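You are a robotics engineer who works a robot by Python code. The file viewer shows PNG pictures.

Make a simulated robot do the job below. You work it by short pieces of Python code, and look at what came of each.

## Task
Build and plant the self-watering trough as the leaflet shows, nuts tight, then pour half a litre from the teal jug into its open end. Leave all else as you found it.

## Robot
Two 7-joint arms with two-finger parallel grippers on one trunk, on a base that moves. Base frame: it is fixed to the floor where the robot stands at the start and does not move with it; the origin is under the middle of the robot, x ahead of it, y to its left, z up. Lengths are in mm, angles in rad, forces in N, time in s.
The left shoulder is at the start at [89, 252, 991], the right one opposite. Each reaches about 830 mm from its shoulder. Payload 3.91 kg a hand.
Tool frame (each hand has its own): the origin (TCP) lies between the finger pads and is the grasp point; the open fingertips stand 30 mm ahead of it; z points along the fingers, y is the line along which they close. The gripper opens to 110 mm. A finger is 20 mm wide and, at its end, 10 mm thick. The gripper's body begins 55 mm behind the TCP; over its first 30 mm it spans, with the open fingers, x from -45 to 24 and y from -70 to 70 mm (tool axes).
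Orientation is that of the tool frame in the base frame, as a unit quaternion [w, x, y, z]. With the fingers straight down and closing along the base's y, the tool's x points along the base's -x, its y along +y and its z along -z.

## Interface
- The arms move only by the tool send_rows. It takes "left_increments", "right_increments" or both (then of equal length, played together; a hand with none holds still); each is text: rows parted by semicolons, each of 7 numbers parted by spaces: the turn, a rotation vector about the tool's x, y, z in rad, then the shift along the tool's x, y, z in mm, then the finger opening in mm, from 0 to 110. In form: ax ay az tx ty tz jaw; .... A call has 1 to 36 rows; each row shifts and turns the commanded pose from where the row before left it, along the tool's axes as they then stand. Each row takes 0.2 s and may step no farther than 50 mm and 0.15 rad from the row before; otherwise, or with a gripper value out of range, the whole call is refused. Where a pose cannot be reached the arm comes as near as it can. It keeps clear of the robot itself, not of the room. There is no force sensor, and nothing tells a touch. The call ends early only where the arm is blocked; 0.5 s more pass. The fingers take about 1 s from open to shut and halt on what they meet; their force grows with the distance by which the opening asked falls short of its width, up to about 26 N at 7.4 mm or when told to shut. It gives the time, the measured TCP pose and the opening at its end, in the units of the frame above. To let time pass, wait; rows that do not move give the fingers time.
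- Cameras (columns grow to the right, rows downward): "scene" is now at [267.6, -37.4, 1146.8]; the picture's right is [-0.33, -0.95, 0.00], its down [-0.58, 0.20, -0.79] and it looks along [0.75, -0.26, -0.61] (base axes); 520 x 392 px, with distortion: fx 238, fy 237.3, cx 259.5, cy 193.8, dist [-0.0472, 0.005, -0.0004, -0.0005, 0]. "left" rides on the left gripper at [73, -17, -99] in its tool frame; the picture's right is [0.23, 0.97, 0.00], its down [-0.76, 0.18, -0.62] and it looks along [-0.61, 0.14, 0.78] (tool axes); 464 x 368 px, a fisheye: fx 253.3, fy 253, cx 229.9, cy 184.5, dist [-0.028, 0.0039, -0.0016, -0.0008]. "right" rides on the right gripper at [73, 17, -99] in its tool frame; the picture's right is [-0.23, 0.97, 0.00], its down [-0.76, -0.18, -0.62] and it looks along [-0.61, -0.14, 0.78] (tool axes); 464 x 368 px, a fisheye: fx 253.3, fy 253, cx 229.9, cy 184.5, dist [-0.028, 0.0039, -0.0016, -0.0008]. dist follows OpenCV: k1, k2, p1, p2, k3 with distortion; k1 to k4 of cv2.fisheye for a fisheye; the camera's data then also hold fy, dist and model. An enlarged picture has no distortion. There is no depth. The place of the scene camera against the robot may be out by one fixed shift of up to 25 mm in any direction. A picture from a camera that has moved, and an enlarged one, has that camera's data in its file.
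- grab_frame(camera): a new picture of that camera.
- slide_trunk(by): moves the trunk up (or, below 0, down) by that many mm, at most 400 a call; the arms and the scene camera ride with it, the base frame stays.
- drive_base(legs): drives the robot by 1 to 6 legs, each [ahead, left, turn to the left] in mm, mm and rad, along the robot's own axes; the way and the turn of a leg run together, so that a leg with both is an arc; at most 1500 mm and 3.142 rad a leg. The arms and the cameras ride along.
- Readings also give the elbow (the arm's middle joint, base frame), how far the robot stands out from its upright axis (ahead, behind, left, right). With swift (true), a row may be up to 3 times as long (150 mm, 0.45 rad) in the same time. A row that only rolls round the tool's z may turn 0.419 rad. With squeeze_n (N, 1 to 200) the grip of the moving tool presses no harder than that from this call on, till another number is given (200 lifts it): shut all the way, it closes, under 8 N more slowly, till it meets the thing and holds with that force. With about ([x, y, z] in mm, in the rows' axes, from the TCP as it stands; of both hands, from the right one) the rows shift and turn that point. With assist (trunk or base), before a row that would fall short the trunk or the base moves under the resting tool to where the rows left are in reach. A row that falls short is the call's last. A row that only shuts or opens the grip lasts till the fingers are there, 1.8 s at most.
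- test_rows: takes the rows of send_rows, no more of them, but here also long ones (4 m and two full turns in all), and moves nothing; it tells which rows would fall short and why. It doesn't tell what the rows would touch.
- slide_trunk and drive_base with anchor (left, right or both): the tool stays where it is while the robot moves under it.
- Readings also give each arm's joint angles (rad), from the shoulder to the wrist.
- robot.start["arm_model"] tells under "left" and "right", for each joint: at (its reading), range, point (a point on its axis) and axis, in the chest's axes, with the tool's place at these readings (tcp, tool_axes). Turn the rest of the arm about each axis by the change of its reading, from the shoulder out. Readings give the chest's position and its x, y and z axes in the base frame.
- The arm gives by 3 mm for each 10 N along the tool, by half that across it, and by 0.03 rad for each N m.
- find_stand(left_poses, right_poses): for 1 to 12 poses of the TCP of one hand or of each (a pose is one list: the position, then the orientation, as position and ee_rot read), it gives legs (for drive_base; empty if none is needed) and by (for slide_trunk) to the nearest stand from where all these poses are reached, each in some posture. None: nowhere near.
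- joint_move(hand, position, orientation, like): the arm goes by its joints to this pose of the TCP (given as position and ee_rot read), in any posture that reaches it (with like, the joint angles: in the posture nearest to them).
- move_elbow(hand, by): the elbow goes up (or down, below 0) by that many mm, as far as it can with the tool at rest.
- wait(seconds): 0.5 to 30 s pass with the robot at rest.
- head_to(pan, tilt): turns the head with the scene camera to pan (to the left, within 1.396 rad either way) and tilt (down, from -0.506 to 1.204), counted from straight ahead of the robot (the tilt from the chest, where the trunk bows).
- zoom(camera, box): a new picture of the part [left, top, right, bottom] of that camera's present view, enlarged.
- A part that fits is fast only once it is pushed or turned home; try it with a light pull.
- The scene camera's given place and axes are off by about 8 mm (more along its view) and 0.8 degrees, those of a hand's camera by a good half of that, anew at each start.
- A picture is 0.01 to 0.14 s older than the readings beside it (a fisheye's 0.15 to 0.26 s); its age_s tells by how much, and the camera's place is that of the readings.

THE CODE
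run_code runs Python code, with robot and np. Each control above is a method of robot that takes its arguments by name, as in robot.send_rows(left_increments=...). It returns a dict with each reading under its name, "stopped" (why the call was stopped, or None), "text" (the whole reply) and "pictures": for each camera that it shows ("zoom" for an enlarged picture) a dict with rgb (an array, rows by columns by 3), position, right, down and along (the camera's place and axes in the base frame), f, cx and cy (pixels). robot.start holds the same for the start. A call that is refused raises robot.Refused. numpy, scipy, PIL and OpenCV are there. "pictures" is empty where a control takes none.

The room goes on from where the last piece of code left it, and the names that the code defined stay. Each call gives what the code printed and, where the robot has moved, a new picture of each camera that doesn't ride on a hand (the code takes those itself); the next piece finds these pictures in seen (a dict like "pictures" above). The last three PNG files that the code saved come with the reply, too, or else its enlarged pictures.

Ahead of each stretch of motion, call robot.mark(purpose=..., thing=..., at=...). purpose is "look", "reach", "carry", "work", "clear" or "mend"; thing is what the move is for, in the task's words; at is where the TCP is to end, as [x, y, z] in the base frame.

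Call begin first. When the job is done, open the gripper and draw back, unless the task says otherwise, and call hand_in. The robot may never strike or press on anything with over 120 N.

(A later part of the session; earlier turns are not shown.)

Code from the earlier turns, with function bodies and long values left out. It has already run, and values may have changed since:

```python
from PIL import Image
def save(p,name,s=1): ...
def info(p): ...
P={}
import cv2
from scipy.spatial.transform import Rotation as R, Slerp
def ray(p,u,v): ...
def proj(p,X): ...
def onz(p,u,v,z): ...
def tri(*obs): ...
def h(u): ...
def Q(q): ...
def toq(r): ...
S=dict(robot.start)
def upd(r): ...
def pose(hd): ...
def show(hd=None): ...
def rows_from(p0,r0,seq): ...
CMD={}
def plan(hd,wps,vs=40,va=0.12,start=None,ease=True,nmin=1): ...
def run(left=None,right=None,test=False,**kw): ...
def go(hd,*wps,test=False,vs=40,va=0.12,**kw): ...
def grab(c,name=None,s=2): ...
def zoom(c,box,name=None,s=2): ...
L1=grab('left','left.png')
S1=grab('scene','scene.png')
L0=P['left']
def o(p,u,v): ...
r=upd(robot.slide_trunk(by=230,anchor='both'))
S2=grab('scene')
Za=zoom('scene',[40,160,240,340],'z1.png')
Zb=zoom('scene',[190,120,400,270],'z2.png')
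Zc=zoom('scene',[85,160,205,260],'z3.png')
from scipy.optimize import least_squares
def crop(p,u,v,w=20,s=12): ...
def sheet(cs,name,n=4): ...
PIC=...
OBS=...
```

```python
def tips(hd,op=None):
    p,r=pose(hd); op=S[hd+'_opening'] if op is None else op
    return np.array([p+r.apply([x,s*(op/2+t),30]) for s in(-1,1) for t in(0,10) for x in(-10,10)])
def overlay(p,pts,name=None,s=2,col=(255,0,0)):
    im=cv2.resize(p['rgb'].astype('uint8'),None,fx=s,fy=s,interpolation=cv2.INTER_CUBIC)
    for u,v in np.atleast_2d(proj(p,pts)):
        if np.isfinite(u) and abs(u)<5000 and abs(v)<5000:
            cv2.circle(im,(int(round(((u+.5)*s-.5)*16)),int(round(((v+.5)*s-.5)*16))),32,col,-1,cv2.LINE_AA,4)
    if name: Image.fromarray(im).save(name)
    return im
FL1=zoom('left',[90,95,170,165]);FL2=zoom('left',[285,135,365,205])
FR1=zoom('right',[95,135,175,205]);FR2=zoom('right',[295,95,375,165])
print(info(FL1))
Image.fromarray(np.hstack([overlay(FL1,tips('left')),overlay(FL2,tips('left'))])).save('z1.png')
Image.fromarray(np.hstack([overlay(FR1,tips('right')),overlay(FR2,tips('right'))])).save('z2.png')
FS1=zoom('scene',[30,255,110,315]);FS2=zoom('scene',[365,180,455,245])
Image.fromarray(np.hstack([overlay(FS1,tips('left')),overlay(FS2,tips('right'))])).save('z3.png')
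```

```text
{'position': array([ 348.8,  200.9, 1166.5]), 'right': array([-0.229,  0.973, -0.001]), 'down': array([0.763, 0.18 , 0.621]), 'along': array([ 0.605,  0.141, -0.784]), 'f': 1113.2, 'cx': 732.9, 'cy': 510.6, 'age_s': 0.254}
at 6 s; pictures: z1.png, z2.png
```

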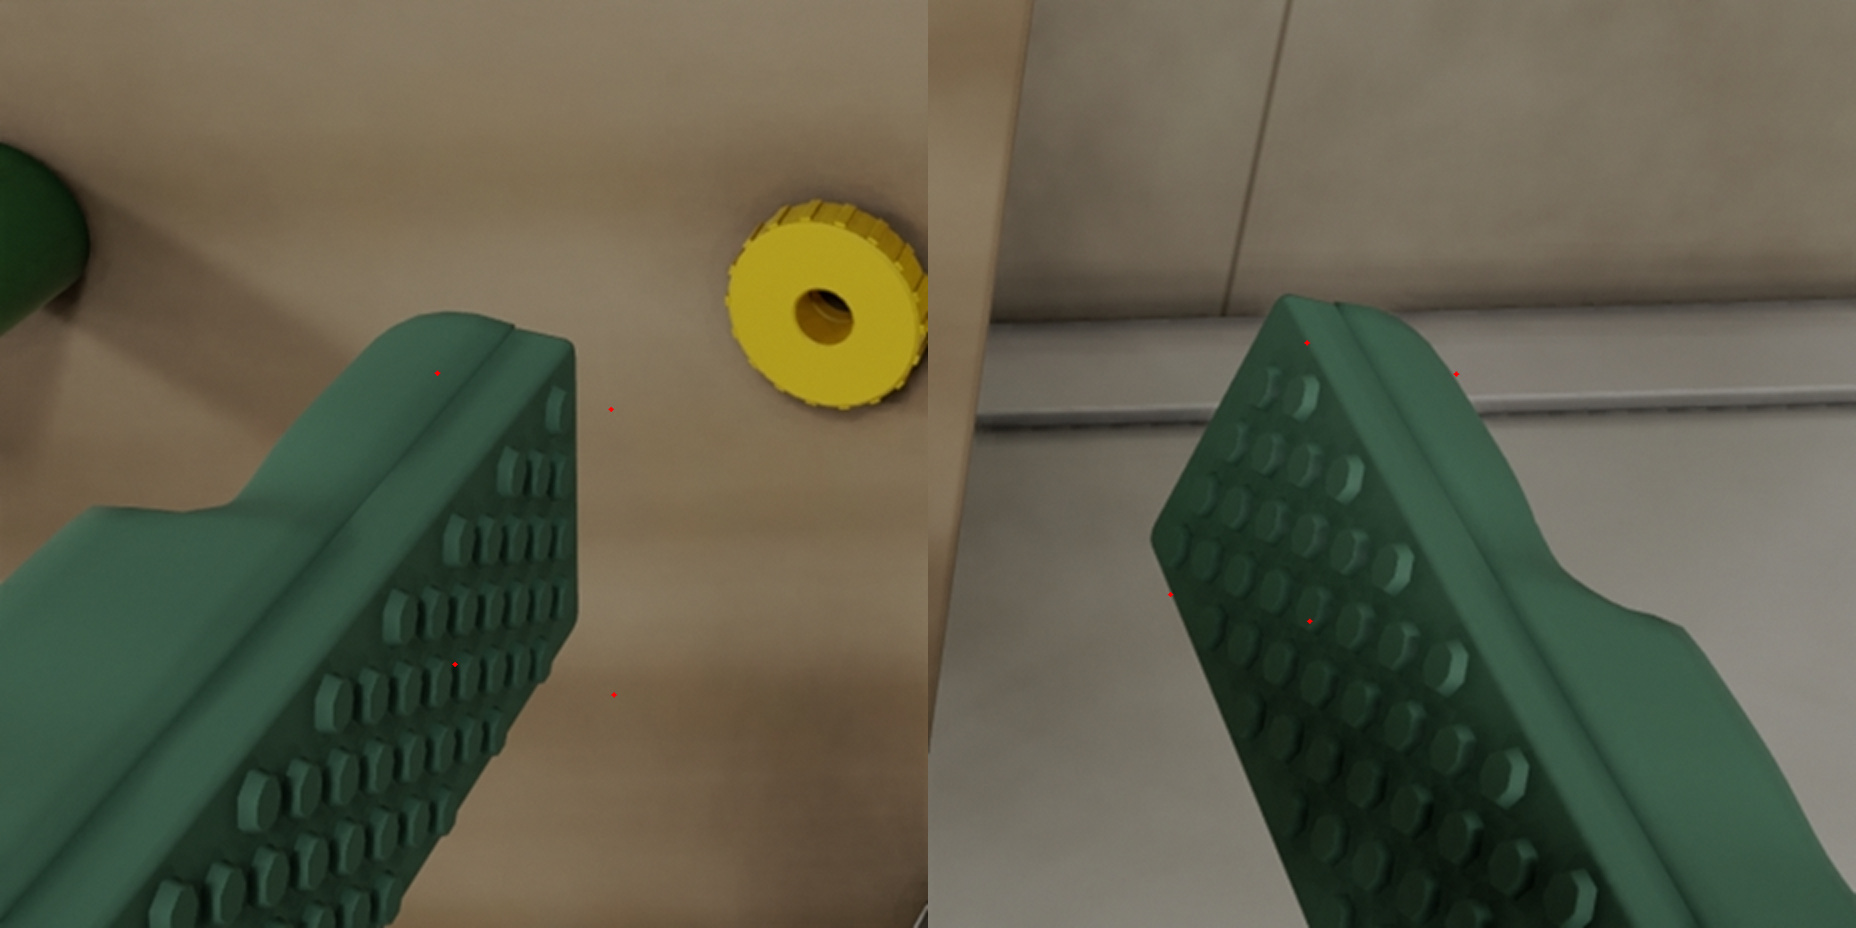

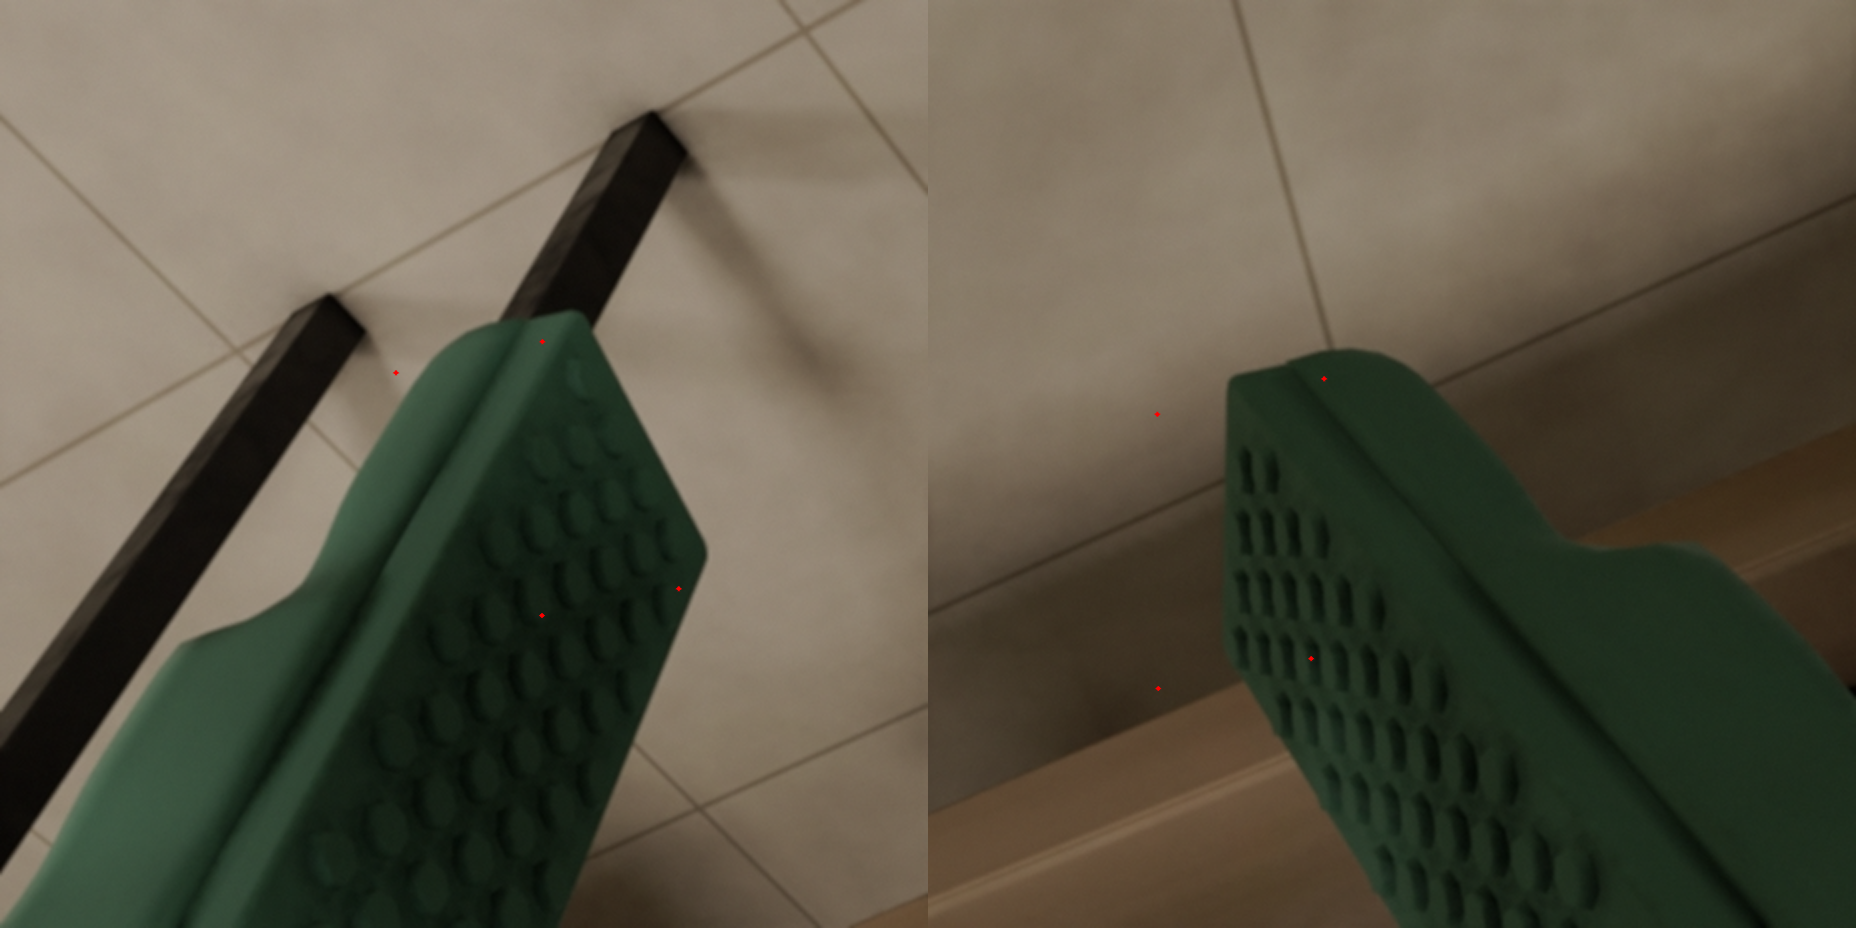

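```python
FL3=zoom('left',[45,105,145,205]);FL4=zoom('left',[295,148,395,248])
FR3=zoom('right',[70,148,170,248]);FR4=zoom('right',[315,108,415,208])
Image.fromarray(np.hstack([overlay(FL3,tips('left')),overlay(FL4,tips('left'))])).save('z1.png')
Image.fromarray(np.hstack([overlay(FR3,tips('right')),overlay(FR4,tips('right'))])).save('z2.png')
```

```text
at 6 s; pictures: z1.png, z2.png
```

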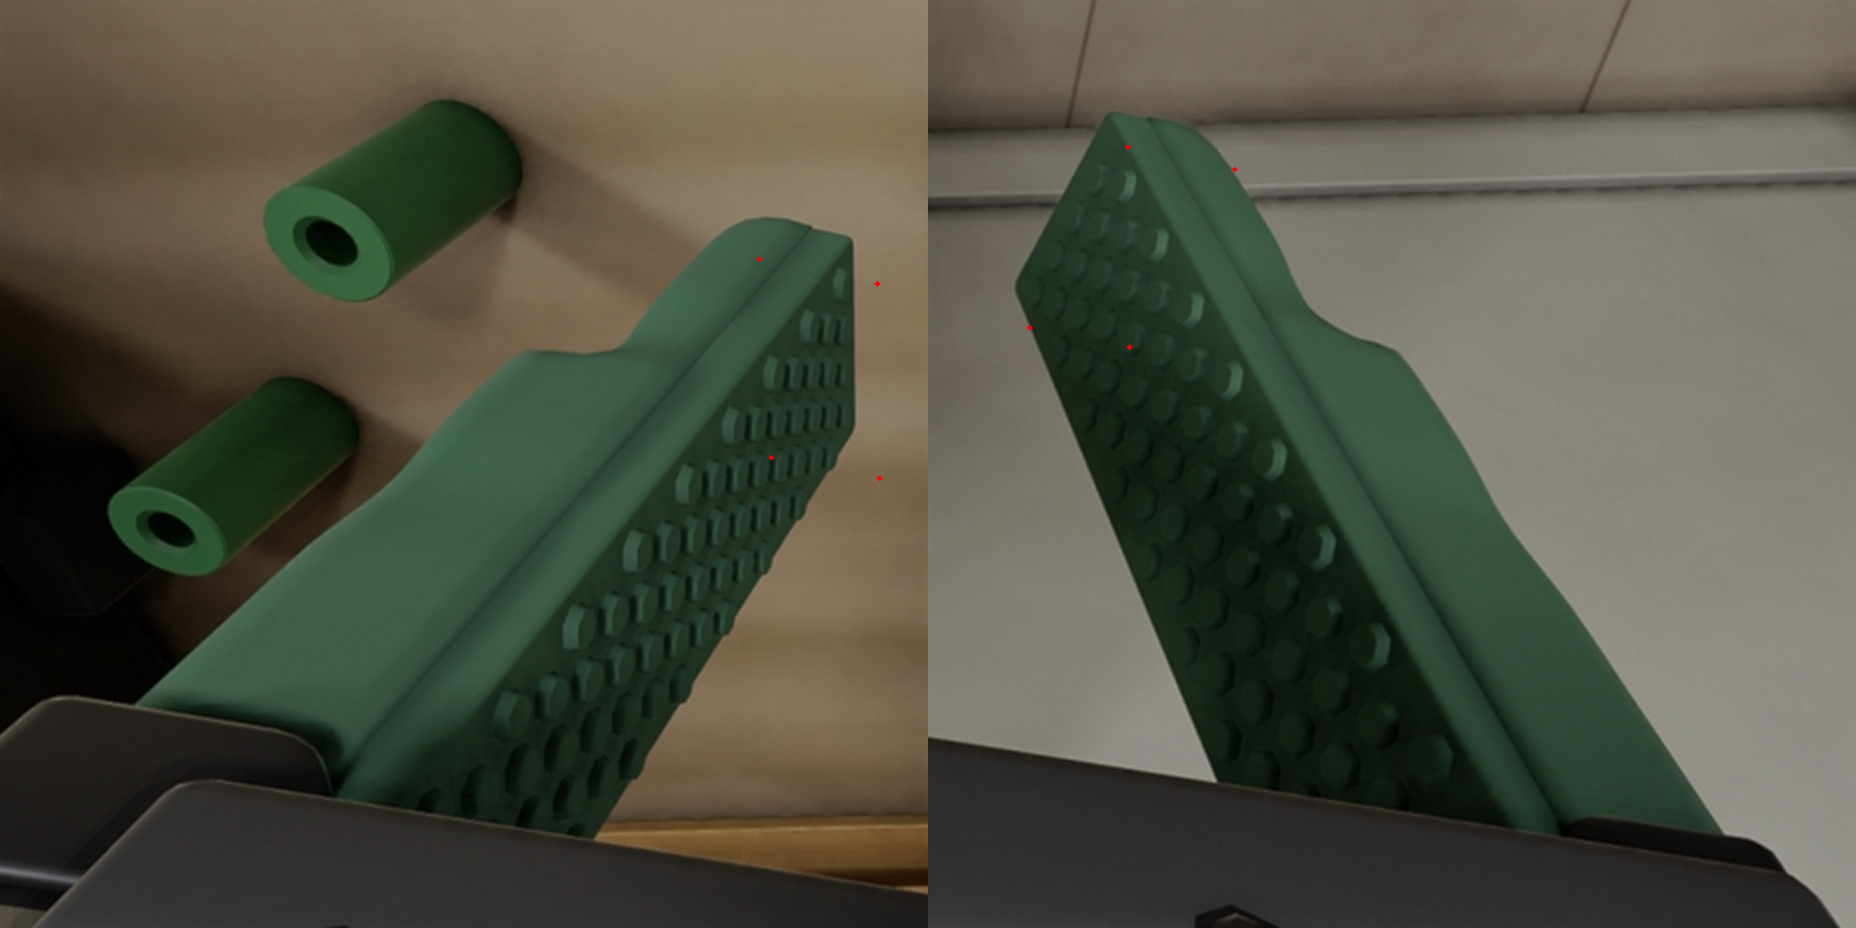

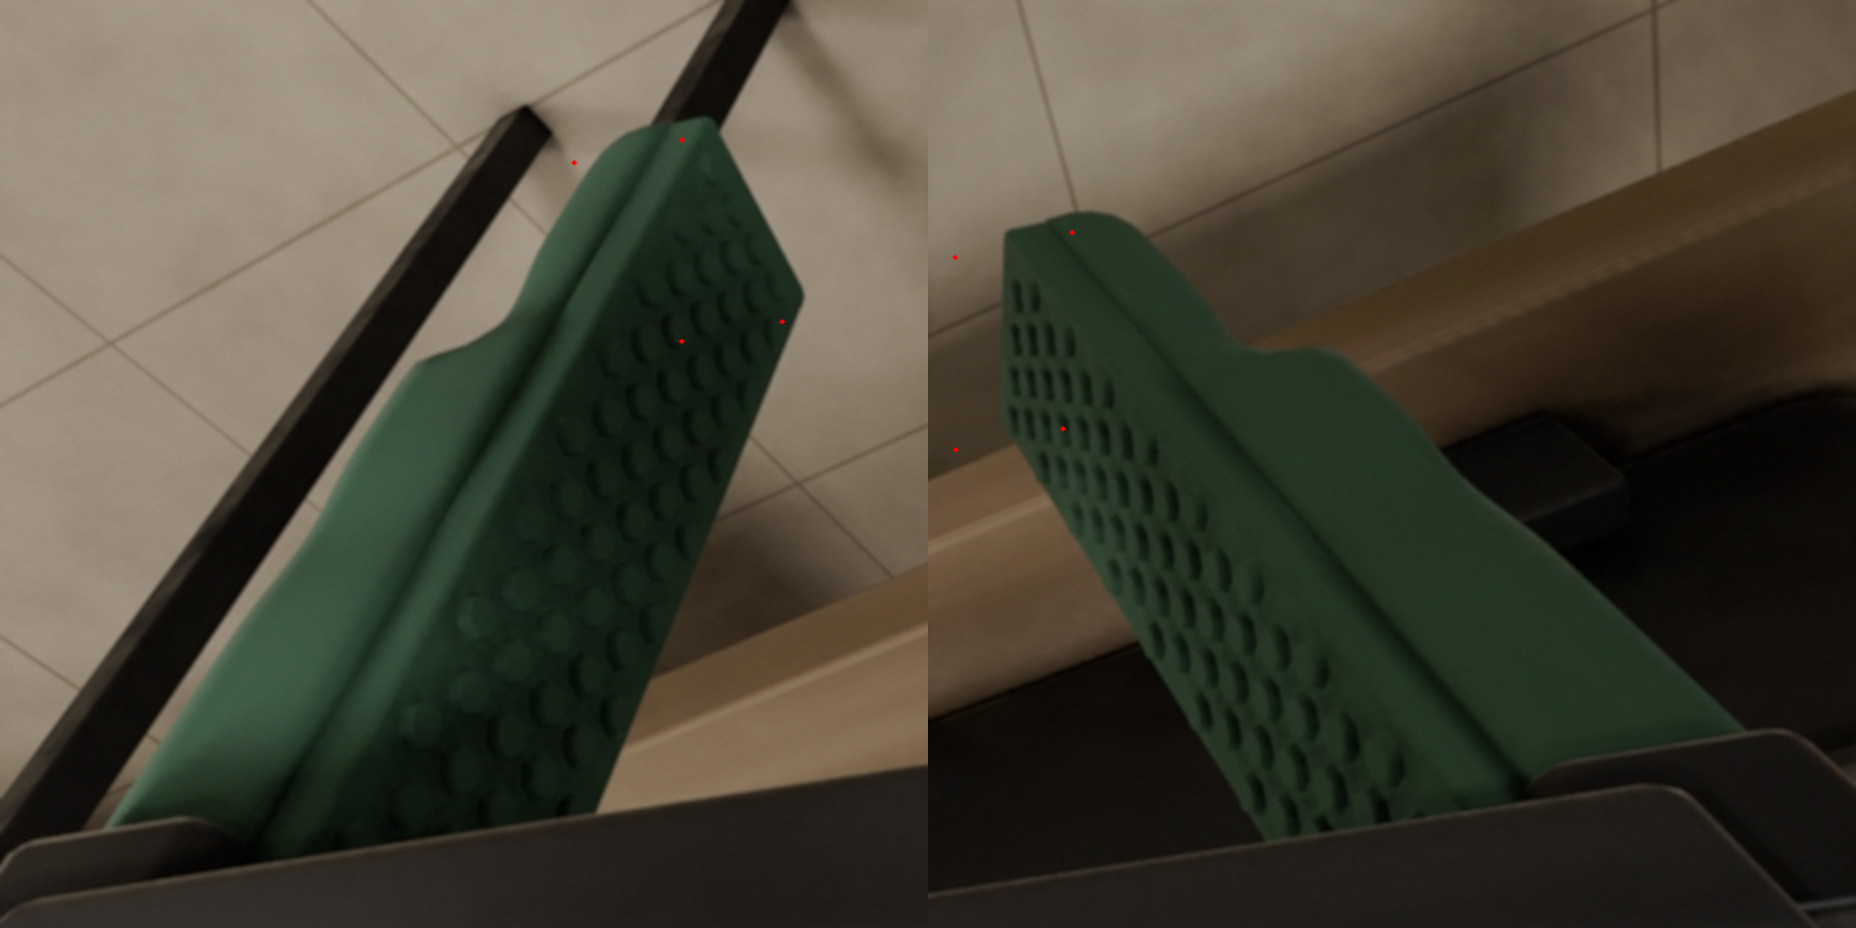

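View /workdir/runs/start0/z3.png

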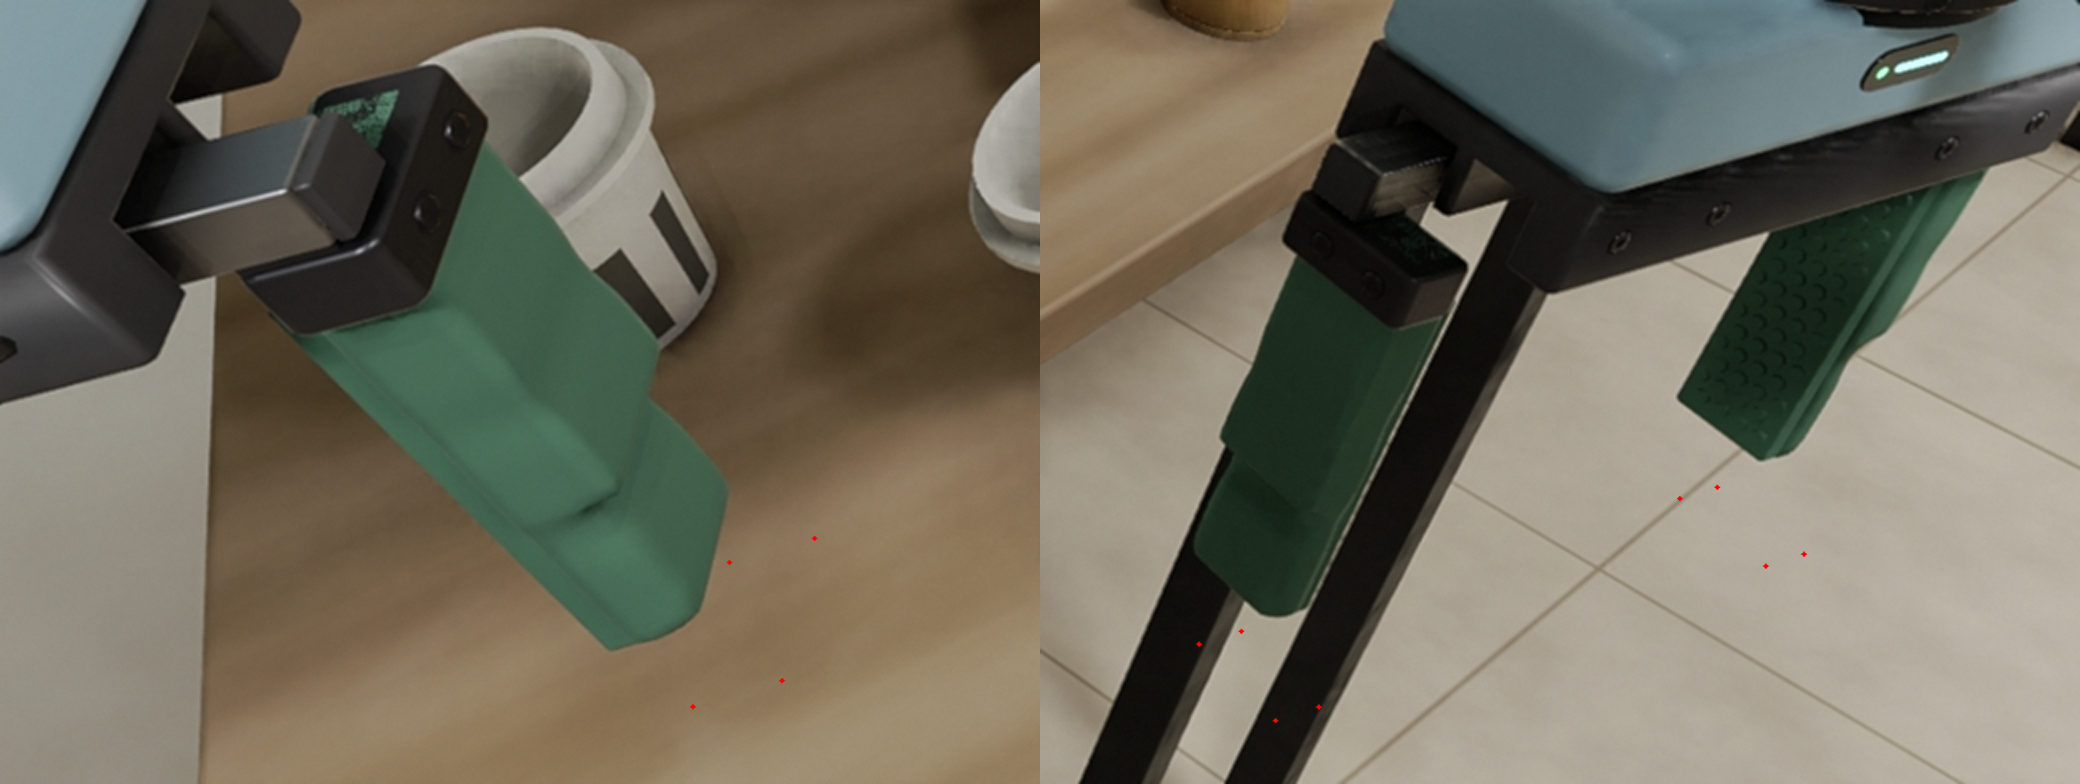

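```python
def Rcam(p):
    M=np.stack([p['right'],p['down'],p['along']],1); return R.from_matrix(M)
# nominal mounts
def nomR(sg):
    al=np.array([-0.607,0.142*sg,0.782]); al/=np.linalg.norm(al)
    rt=np.array([al[1],-al[0],0]); rt/=np.linalg.norm(rt)
    return R.from_matrix(np.stack([rt,np.cross(al,rt),al],1))
NOM={'left':(np.array([73.,-17,-99]),nomR(1)),'right':(np.array([73.,17,-99]),nomR(-1))}
print(NOM['left'][1].as_matrix(), (pose('left')[1].inv()*Rcam(FL1)).as_matrix())
STATE={}  # rest states: name -> (p,R) of a hand
def hstate(hd,pic,tcp=None,cmd=None):
    pm,rm=tcp or pose(hd)
    rc=Rcam(pic)*NOM[hd][1].inv()
    r=R.concatenate([rm,rc]).mean()
    pc=np.array(pic['position'])-r.apply(NOM[hd][0])
    return (pm+pc)/2,r
st=robot.start
STATE['l0']=hstate('left',L0,(np.array(st['left_position']),Q(st['left_ee_rot'])))
STATE['r0']=hstate('right',P['right'],(np.array(st['right_position']),Q(st['right_ee_rot'])))
STATE['l1']=hstate('left',L1,(np.array([422.0,218.9,1070.5]),Q([0.001,-0.003,1,0])))
STATE['l2']=hstate('left',FL1); STATE['r2']=hstate('right',FR1)
def tag(p,cam,state=None,hd=0.0):
    p['cam']=cam; p['state']=state; p['heading']=hd; return p
tag(L0,'left','l0');tag(L1,'left','l1');tag(P['right'],'right','r0')
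for p in(FL1,FL2,FL3,FL4): tag(p,'left','l2')
for p in(FR1,FR2,FR3,FR4): tag(p,'right','r2')
tag(S1,'scene','s1'); tag(P['scene'],'scene','s0')
for p in(S2,Za,Zb,Zc,FS1,FS2): tag(p,'scene','s2')
CAL={'left':np.zeros(6),'right':np.zeros(6),'scene':np.zeros(9)}
DS={}
def cal(p,C=None,D=None):
    C=CAL if C is None else C; D=DS if D is None else D
    c=C[p['cam']]; q=dict(p); d=D.get(p['state'],np.zeros(6))
    if p['cam']=='scene':
        r0=Rcam(p); r=R.from_rotvec(d[3:])*r0*R.from_rotvec(c[3:6])
        pos=np.array(p['position'])+r0.apply(c[:3])+R.from_rotvec([0,0,p['heading']]).apply(c[6:9])+d[:3]
    else:
        tp,tr=STATE[p['state']]; tp=tp+d[:3]; tr=R.from_rotvec(d[3:])*tr
        pos=tp+tr.apply(NOM[p['cam']][0]+c[:3]); r=tr*NOM[p['cam']][1]*R.from_rotvec(c[3:6])
    m=r.as_matrix(); q.update(position=pos,right=m[:,0],down=m[:,1],along=m[:,2]); return q
WOBS=[(n,PIC[k][0],h(u),h(v),0.4) for n,k,u,v in OBS]
WOBS+=[('nut1',FL1,h(824),h(316),1.),('sp1',FL3,h(328),h(243),1.),('sp2',FL3,h(167),h(531),1.),
('corner',L0,h(848),h(230),1),('corner',L1,h(603),h(123),1)]
# tool points: (state, xyz in tool, picture,u,v, sigma mm)
W=55.4
TOBS=[('l2',[10,-W,30],FL1,575,340),('l2',[-10,-W,30],FL1,578,620),('l2',[10,W,30],FL2,357,291),('l2',[-10,W,30],FL2,221,540),
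('r2',[10,-W,30],FR1,581,307),('r2',[-10,-W,30],FR1,710,552),('r2',[10,W,30],FR2,300,377),('r2',[-10,W,30],FR2,297,657),
('r2',[10,-W,30],FS2,1761-1040,461),('r2',[-10,-W,30],FS2,1676-1040,398),('l2',[10,-W,30],FS1,610,651)]
TOBS=[(s,np.array(x,float),p,h(u),h(v),0.4) for s,x,p,u,v in TOBS]
PTS={}
def BA(verbose=True):
    names=sorted({o[0] for o in WOBS}); sts=sorted({o[1]['state'] for o in WOBS}|{o[0] for o in TOBS}|{o[2]['state'] for o in TOBS})
    for n in names:
        if n not in PTS: PTS[n]=tri(*[(cal(o[1]),o[2],o[3]) for o in WOBS if o[0]==n])[0]
    x0=np.concatenate([CAL['left'],CAL['right'],CAL['scene']]+[DS.get(s,np.zeros(6)) for s in sts]+[PTS[n] for n in names])
    def unp(x):
        C={'left':x[:6],'right':x[6:12],'scene':x[12:21]}
        D={s:x[21+6*i:27+6*i] for i,s in enumerate(sts)}; k=21+6*len(sts)
        return C,D,{n:x[k+3*i:k+3*i+3] for i,n in enumerate(names)}
    def f(x,det=False):
        C,D,X=unp(x); res=[]; cache={}
        def cc(p):
            if id(p) not in cache: cache[id(p)]=cal(p,C,D)
            return cache[id(p)]
        for n,p,u,v,s in WOBS:
            e=(proj(cc(p),X[n])-[u,v])/s; res.append(e)
            if det and np.abs(e).max()>2: print('W',n,p['state'],e*s)
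        for stn,xt,p,u,v,s in TOBS:
            tp,tr=STATE[stn]; d=D[stn]; Xw=tp+d[:3]+(R.from_rotvec(d[3:])*tr).apply(xt); q=cc(p)
            e=(proj(q,Xw)-[u,v])*np.linalg.norm(Xw-q['position'])/p['f']/s; res.append(e)
            if det and np.abs(e).max()>2: print('T',stn,xt,p['cam'],e*s)
        for k in('left','right'): res.append(C[k]/np.array([3,3,3,.006,.006,.006]))
        res.append(C['scene']/np.array([5,5,8,.01,.01,.01,15,15,15]))
        for s in sts: res.append(D[s]/np.array([.5,.5,.5,.0015,.0015,.0015]))
        return np.concatenate(res)
    sc=np.concatenate([[1,1,1,.003,.003,.003]]*2+[[1,1,1,.003,.003,.003,1,1,1]]+[[1,1,1,.003,.003,.003]]*len(sts)+[[1,1,1]]*len(names))
    r=least_squares(f,x0,x_scale=sc,loss='soft_l1',f_scale=2,max_nfev=15)
    C,D,X=unp(r.x); CAL.update(C); DS.update(D); PTS.update(X)
    if verbose:
        f(r.x,True); print('cost',r.cost,len(r.fun)-len(r.x)); 
        for k in C: print(k,C[k][:3],C[k][3:6]*57.3,C[k][6:])
        for n in names: print(n,X[n])
BA()
```

```text
[[ 0.228 -0.761 -0.607]
 [ 0.974  0.178  0.142]
 [ 0.    -0.623  0.782]] [[ 0.223 -0.764 -0.606]
 [ 0.975  0.177  0.136]
 [ 0.003 -0.621  0.784]]
W nut1 l0 [1.953 0.233]
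W sp1 s1 [-0.352  0.855]
W sp2 s1 [0.145 1.131]
W nut2 l0 [0.696 0.962]
W nut2 s1 [-0.297 -2.589]
W nut2 s2 [1.237 0.703]
W stFR s1 [-0.231 -0.935]
W stFR s2 [-0.447 -4.082]
W stFL s2 [-0.353 -1.514]
W corner l1 [2.06  0.277]
T l2 [ 10.  -55.4  30. ] left [ 1.217 -0.261]
T l2 [-10.  -55.4  30. ] left [1.282 0.049]
T l2 [10.  55.4 30. ] left [-0.84  -0.137]
T l2 [-10.   55.4  30. ] left [-0.876 -0.171]
T r2 [ 10.  -55.4  30. ] scene [ 0.299 -0.847]
T r2 [-10.  -55.4  30. ] scene [-0.377 -1.197]
cost 164.74221935467637 49
left [ 1.373  2.334 -1.284] [-0.64  -0.372 -0.667] []
right [ 0.121 -1.474  0.446] [-0.019 -0.084 -0.127] []
scene [1.514 7.155 2.051] [0.401 0.048 0.435] [-3.21  -0.569 -7.115]
corner [388.3   315.401 806.782]
nut1 [495.675 137.368 843.978]
nut2 [630.893  -1.695 874.188]
sp1 [516.636  11.177 882.545]
sp2 [596.645 -37.716 885.037]
stFL [ 694.876 -130.022  901.489]
stFR [ 778.081 -407.856  919.903]
at 6 s; pictures: none, as the robot has not moved
```

```python
import inspect,time
t=time.time()
for i in range(4): BA(False)
BA(); print(time.time()-t)
```

```text
cost 22.03541692365323 49
left [-0.688  1.115  0.45 ] [-0.351  0.17  -0.187] []
right [ 0.184 -1.58   0.472] [-0.04  -0.038 -0.163] []
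scene [-0.277  1.524  1.946] [-0.257  0.901  0.496] [ -1.872   3.285 -17.131]
corner [388.251 314.012 810.404]
nut1 [499.243 138.078 831.192]
nut2 [663.672  -0.727 831.664]
sp1 [519.199  10.37  871.241]
sp2 [601.132 -39.962 871.447]
stFL [ 698.938 -134.035  885.633]
stFR [ 776.306 -414.28   902.953]
8.621402978897095
at 6 s; pictures: none, as the robot has not moved
```

```python
def Z(p,u,v,z): return onz(cal(p),h(u),h(v),z)
def T(*a): return tri(*[(cal(p),h(u),h(v)) for p,u,v in a])
zt=816
print('corner BL',Z(Za,128,217,zt),'BR',Z(Zb,620,42,zt),'front',Z(Zb,375,745,zt),Z(Zb,985,365,zt),Z(Za,530,783,zt))
print('FRcorner',Z(S1,942,250,zt))
for n,a,b in [('rimFL',(400,270),(88,425)),('rimNL',(490,352),(245,600)),('rimFR',(697,189),(630,194)),('rimNR',(820,224),(826,296)),('floattop',(891,169),(999,147)),('deckFLcorner',(383,234),(48,290)),('deckholeFL',(416,234),(110,293)),('hole1',(457,228),(185,272)),('pot5',(648,187),(560,131)),('jugspout',(833,143),(893,93))]:
    print(n,T((S1,*a),(Zb,*b)))
print('potA',T((S1,97,438),(Za,438,445)),T((L1,358,397),(Za,438,445)))
print('potC',T((S1,140,263),(Zc,248,187)),'potD',T((S1,228,243),(Zc,491,104)))
print('sp3',Z(Zc,177,400,871))
for n,a,b in [('g1',(133,346),(328,540)),('p1',(228,319),(570,446)),('o1',(314,295),(785,360)),('o2',(291,267),(712,258)),('otop1',(297,232),(750,225)),('otop2',(277,212),(678,124))]:
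    print(n,T((S1,*a),(Zc,*b)))
```

```text
corner BL [1017.942  483.411  816.   ] BR [1407.411 -871.71   816.   ] front [ 527.841 -187.982  816.   ] [ 694.903 -787.548  816.   ] [435.856 141.517 816.   ]
FRcorner [  772.149 -1056.197   816.   ]
rimFL (array([717.122, -75.143, 936.258]), [0.3, 0.3])
rimNL (array([ 565.68 , -123.999,  922.542]), [3.6, 3.6])
rimFR (array([ 852.819, -527.618,  940.366]), [1.1, 1.1])
rimNR (array([ 675.97 , -576.153,  941.965]), [0.1, 0.1])
floattop (array([ 767.051, -803.376,  973.461]), [1.0, 1.0])
deckFLcorner (array([934.901, -79.291, 898.506]), [0.7, 0.7])
deckholeFL (array([ 910.184, -121.562,  901.502]), [0.0, 0.0])
hole1 (array([ 927.563, -182.971,  896.725]), [0.3, 0.3])
pot5 (array([1081.113, -598.684,  880.576]), [0.2, 0.2])
jugspout (array([ 837.217, -752.035,  997.345]), [0.5, 0.5])
potA (array([611.92 , 178.815, 885.035]), [0.3, 0.3]) (array([623.955, 183.523, 875.519]), [2.3, 2.3])
potC (array([1031.083,  251.187,  869.859]), [1.3, 1.3]) potD (array([1079.991,  143.571,  865.319]), [0.3, 0.3])
sp3 [868.802 256.694 871.   ]
g1 (array([731.58 , 178.493, 894.955]), [0.4, 0.4])
p1 (array([750.55 ,  95.786, 897.589]), [0.7, 0.7])
o1 (array([775.316,  13.341, 897.308]), [0.3, 0.3])
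o2 (array([847.457,  36.532, 903.657]), [0.3, 0.3])
otop1 (array([772.949,  12.536, 967.115]), [0.5, 0.5])
otop2 (array([861.926,  35.974, 963.559]), [0.3, 0.3])
at 6 s; pictures: none, as the robot has not moved
```

```python
robot.mark(purpose='look',thing='room in front of the table',at=[422,218,1070])
r=upd(robot.head_to(pan=0.0,tilt=1.2))
S3=tag(grab('scene','scene.png'),'scene','s3'); print(info(S3))
```

```text
{'position': array([ 124.9,   -0. , 1347.3]), 'right': array([-0.001, -1.   ,  0.   ]), 'down': array([-0.932,  0.001, -0.361]), 'along': array([ 0.361, -0.   , -0.932]), 'f': 238.0, 'cx': 259.5, 'cy': 193.8, 'fy': 237.3, 'dist': array([-0.047,  0.005, -0.   , -0.001,  0.   ]), 'model': 'radial', 'age_s': 0.023, 'cam': 'scene', 'state': 's3', 'heading': 0.0}
at 7 s; pictures: scene, scene.png
```

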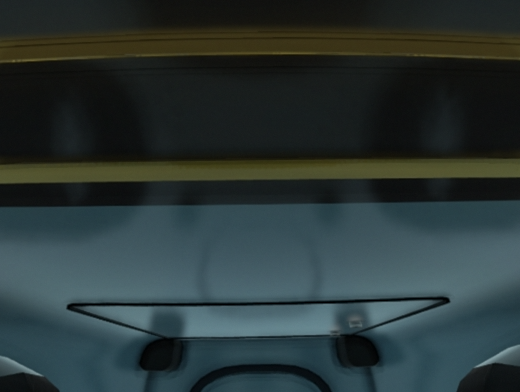

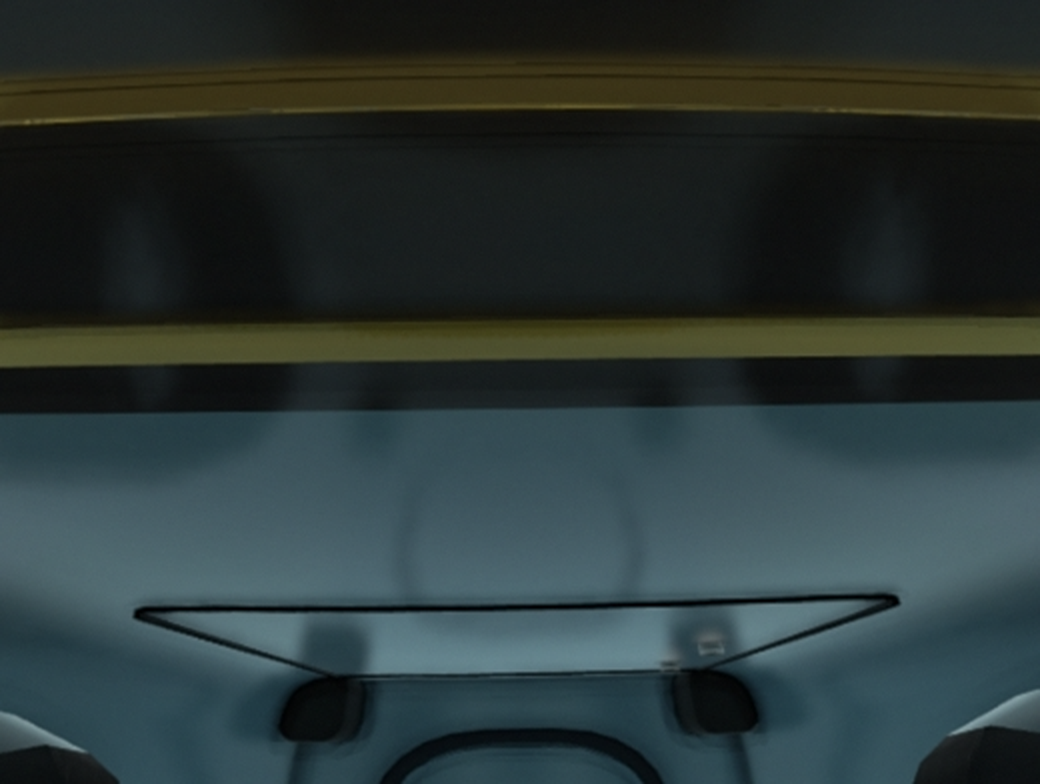

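```python
def tool(yaw=0,pitch=0,roll=0):
    # fingers down; yaw about base z; pitch>0 points the fingers ahead
    return R.from_rotvec([0,0,yaw])*R.from_rotvec([0,-pitch,0])*R.from_rotvec([roll,0,0])*R.from_matrix(np.diag([-1.,1,-1]))
def tst(hd,*wps):
    p0,r0,j=CMD[hd]
    seq=[(np.array(w[0],float),w[1],110) for w in wps]
    return robot.test_rows(**{hd+'_increments':';'.join(rows_from(p0,r0,seq))})['text']
for z in (650,750,850,950):
    print(z,tst('left',([350,150,z],tool()),([350,30,z],tool()),([0,30,z],tool())))
H=0.273
TO=np.array([388,314,0.]); TA=np.array([np.cos(H),np.sin(H),0]); TL=np.array([-np.sin(H),np.cos(H),0])
def w2t(p): p=np.array(p,float); d=p-TO; return np.array([d@TA,d@TL,p[2]])
def t2w(a,l,z): return TO+a*TA+l*TL+[0,0,z]
for pt in (0,0.5,0.8,1.2):
    print(pt,robot.find_stand(left_poses=[list(t2w(620,-350,880))+toq(tool(H,pt)),list(t2w(600,-234,880))+toq(tool(H,pt))])['text'])
```

```text
650 left hand would fall short: row 3 (row 3: the arm would meet the robot's body; short by 67.0 mm and 0.0 rad; no clear posture reaches the last pose from here; it does with the base -71.0 mm ahead and 71.0 to the left; with assist the robot looks for a place from which the rows are in reach)
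750 left hand would fall short: row 3 (row 3: the arm would meet the robot's body; short by 114.0 mm and 0.0 rad; no clear posture reaches the last pose from here; it does with the base -141.0 mm ahead and 141.0 to the left; with assist the robot looks for a place from which the rows are in reach)
850 left hand would fall short: row 3 (row 3: the arm would meet the robot's body; short by 158.0 mm and 0.0 rad; no clear posture reaches the last pose from here; it does with the base -200.0 mm ahead and 0.0 to the left; with assist the robot looks for a place from which the rows are in reach)
950 left hand would fall short: row 3 (row 3: the arm would meet the robot's body; short by 184.0 mm and 0.0 rad; no clear posture reaches the last pose from here; it does with the base -200.0 mm ahead and 0.0 to the left; with assist the robot looks for a place from which the rows are in reach)
0 legs: [[375.0, -75.0, 0.0], [0.0, 0.0, -0.524]]
by: 0.0
0.5 legs: [[450.0, -225.0, 0.0]]
by: -100.0
0.8 legs: [[375.0, -150.0, 0.0]]
by: -100.0
1.2 legs: [[375.0, -75.0, 0.0]]
by: -100.0
at 7 s; pictures: scene
```

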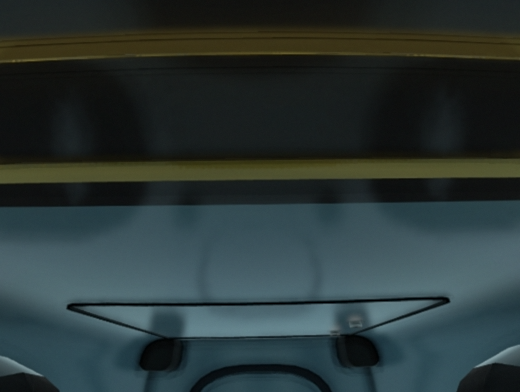

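```python
def leg_to(a,l,hd):
    x,y,th=S['robot x, y, heading']; g=t2w(a,l,0)
    d=R.from_rotvec([0,0,-th]).apply(g-[x,y,0])[:2]; dt=hd-th
    if abs(dt)<1e-4: return [float(d[0]),float(d[1]),0.]
    V=np.array([[np.sin(dt),-(1-np.cos(dt))],[1-np.cos(dt),np.sin(dt)]])/dt
    v=np.linalg.solve(V,d); return [float(v[0]),float(v[1]),float(dt)]
def sync():
    for k in CMD: CMD[k][0],CMD[k][1]=pose(k)
robot.mark(purpose='reach',thing='trough and spacers',at=[float(v) for v in t2w(240,-340,1070)])
upd(robot.head_to(pan=0.0,tilt=0.8))
sync()
go('right',([380,-449,1120],))
lg=leg_to(-180,-560,H); print(lg)
r=upd(robot.drive_base(legs=[lg])); print(r['text']); sync()
print(w2t(S['robot x, y, heading'][:2]+[0]))
```

```text
right at [ 382.5 -447.2 1117.5] err [ 2.5  1.8 -2.5] 0.002 open 110.0
[327.0622126208881, -319.8963300662885, 0.272]
time_s: 12.9
left_position: [717.0, 53.9, 1071.1]
left_ee_rot: [0.0, -0.137, 0.991, 0.0]
left_opening: 109.9
left_joint angles: [2.021, 0.86, -1.686, 2.012, -1.452, 1.541, -1.997]
left_elbow: [499.2, 269.8, 1266.7]
right_position: [857.3, -599.3, 1118.7]
right_ee_rot: [0.0, -0.137, 0.991, 0.001]
right_opening: 110.0
right_joint angles: [0.002, 1.967, 0.255, 1.948, 1.918, -1.405, 0.452]
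right_elbow: [610.5, -777.6, 1347.9]
trunk travel left (down, up): [-479.0, 35.0]
robot x, y, heading: [369.9, -271.9, 0.278]
stands out: [470.0, 280.0, 552.0, 632.0]
chest position: [380.5, -266.7, 1230.5]
chest axes: [[0.9287, 0.2603, -0.264], [-0.2701, 0.9628, -0.0006], [0.254, 0.0719, 0.9645]]
head pan, tilt: [0.0, 0.798]
[-175.401 -559.322    0.   ]
at 13 s; pictures: scene
```

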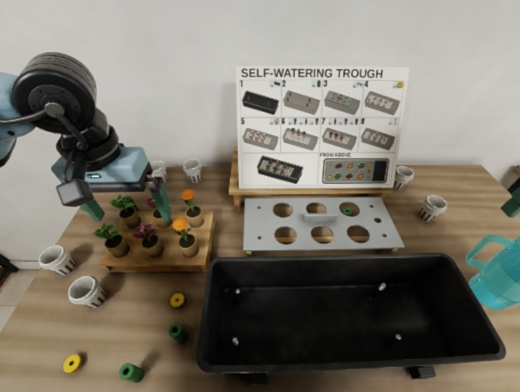

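```python
def sc(box=None,name=None,st=None):
    p=zoom('scene',box,name) if box else grab('scene',name)
    return tag(p,'scene',st or 's%.1f'%S['time_s'],S['robot x, y, heading'][2])
S4=sc(None,'scene.png')
Zd=sc([225,150,425,290],'z1.png')
Ze=sc([190,240,350,385],'z2.png')
Zf=sc([350,240,520,385])
```

```text
at 13 s; pictures: scene.png, z1.png, z2.png
```

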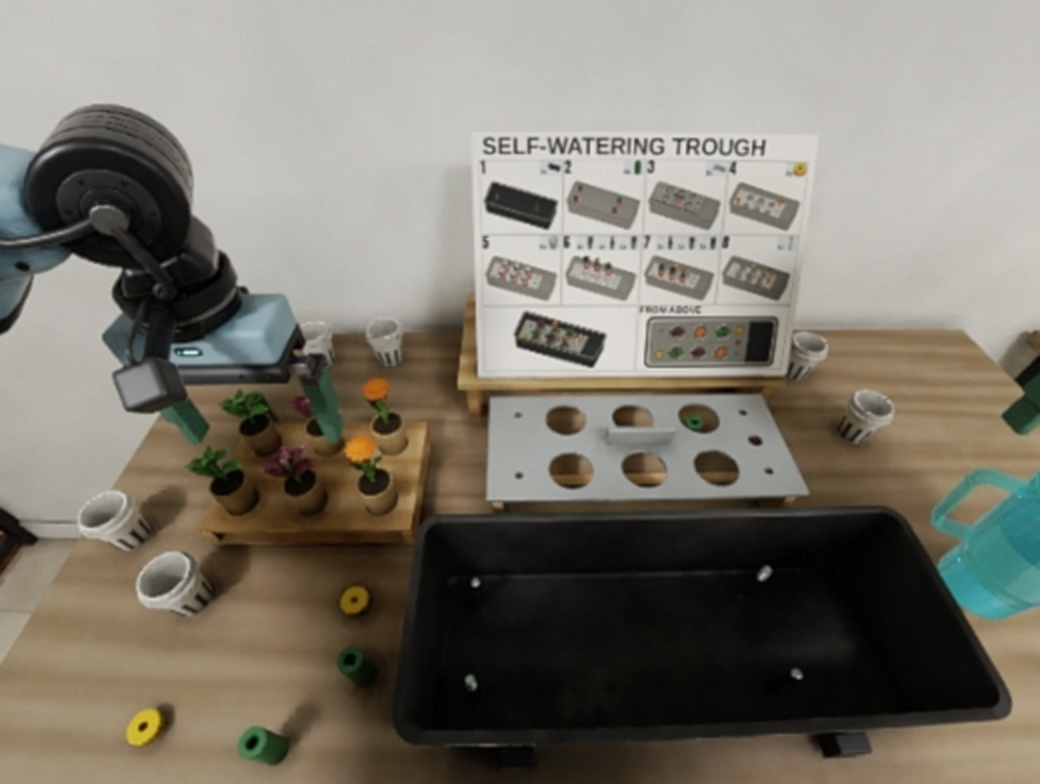

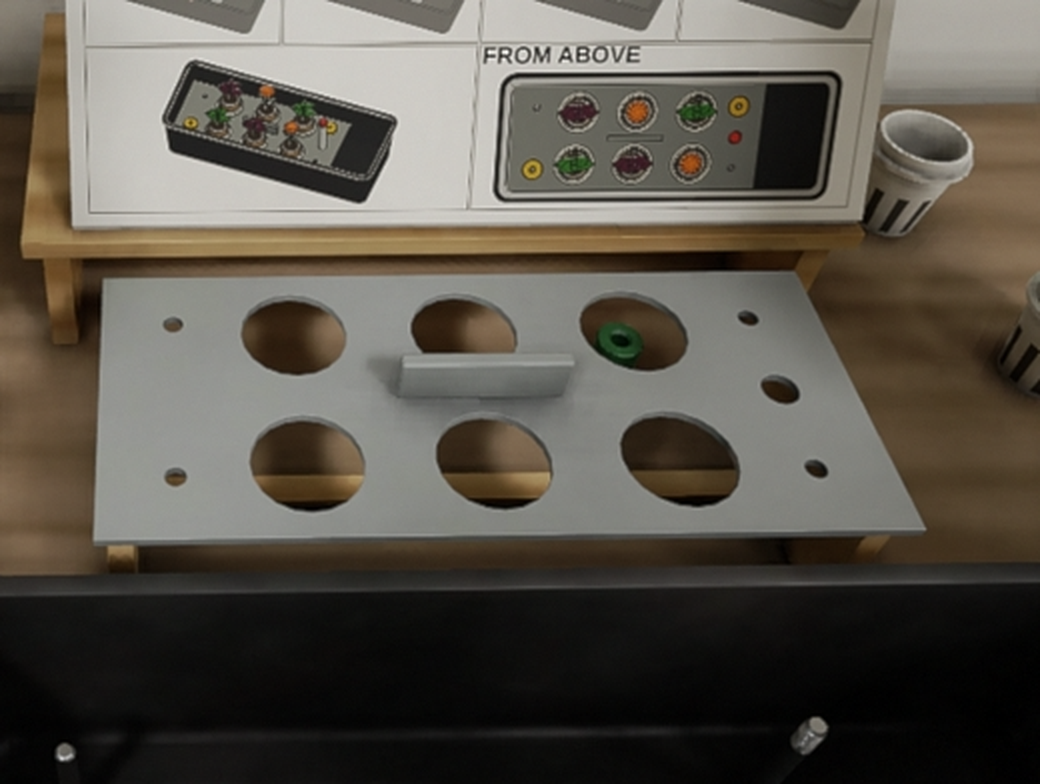

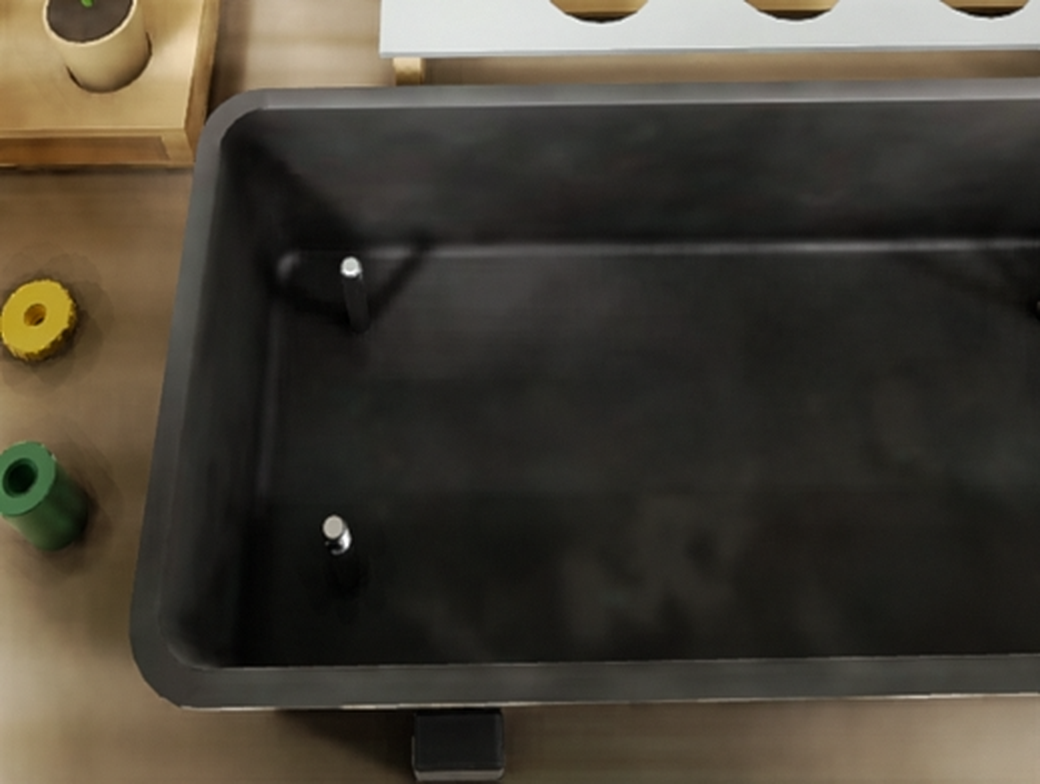

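```python
def hc(hd,box=None,name=None):
    p=zoom(hd,box,name) if box else grab(hd,name)
    st=hd[0]+'%.1f'%S['time_s']
    if st not in STATE: STATE[st]=hstate(hd,p)
    return tag(p,hd,st)
def gam(p,g=0.6):
    return (255*(p['rgb']/255.)**g).astype('uint8')
L3=hc('left',None,'left.png'); R3=hc('right',None,'right.png')
Zg=sc([355,270,425,350]); Zh=sc([205,275,275,355]); Zi=sc([55,285,200,390])
Image.fromarray(cv2.resize(np.hstack([gam(Zh),gam(Zg)]),None,fx=1.5,fy=1.5,interpolation=cv2.INTER_CUBIC)).save('z1.png')
```

```text
at 13 s; pictures: left.png, right.png, z1.png
```

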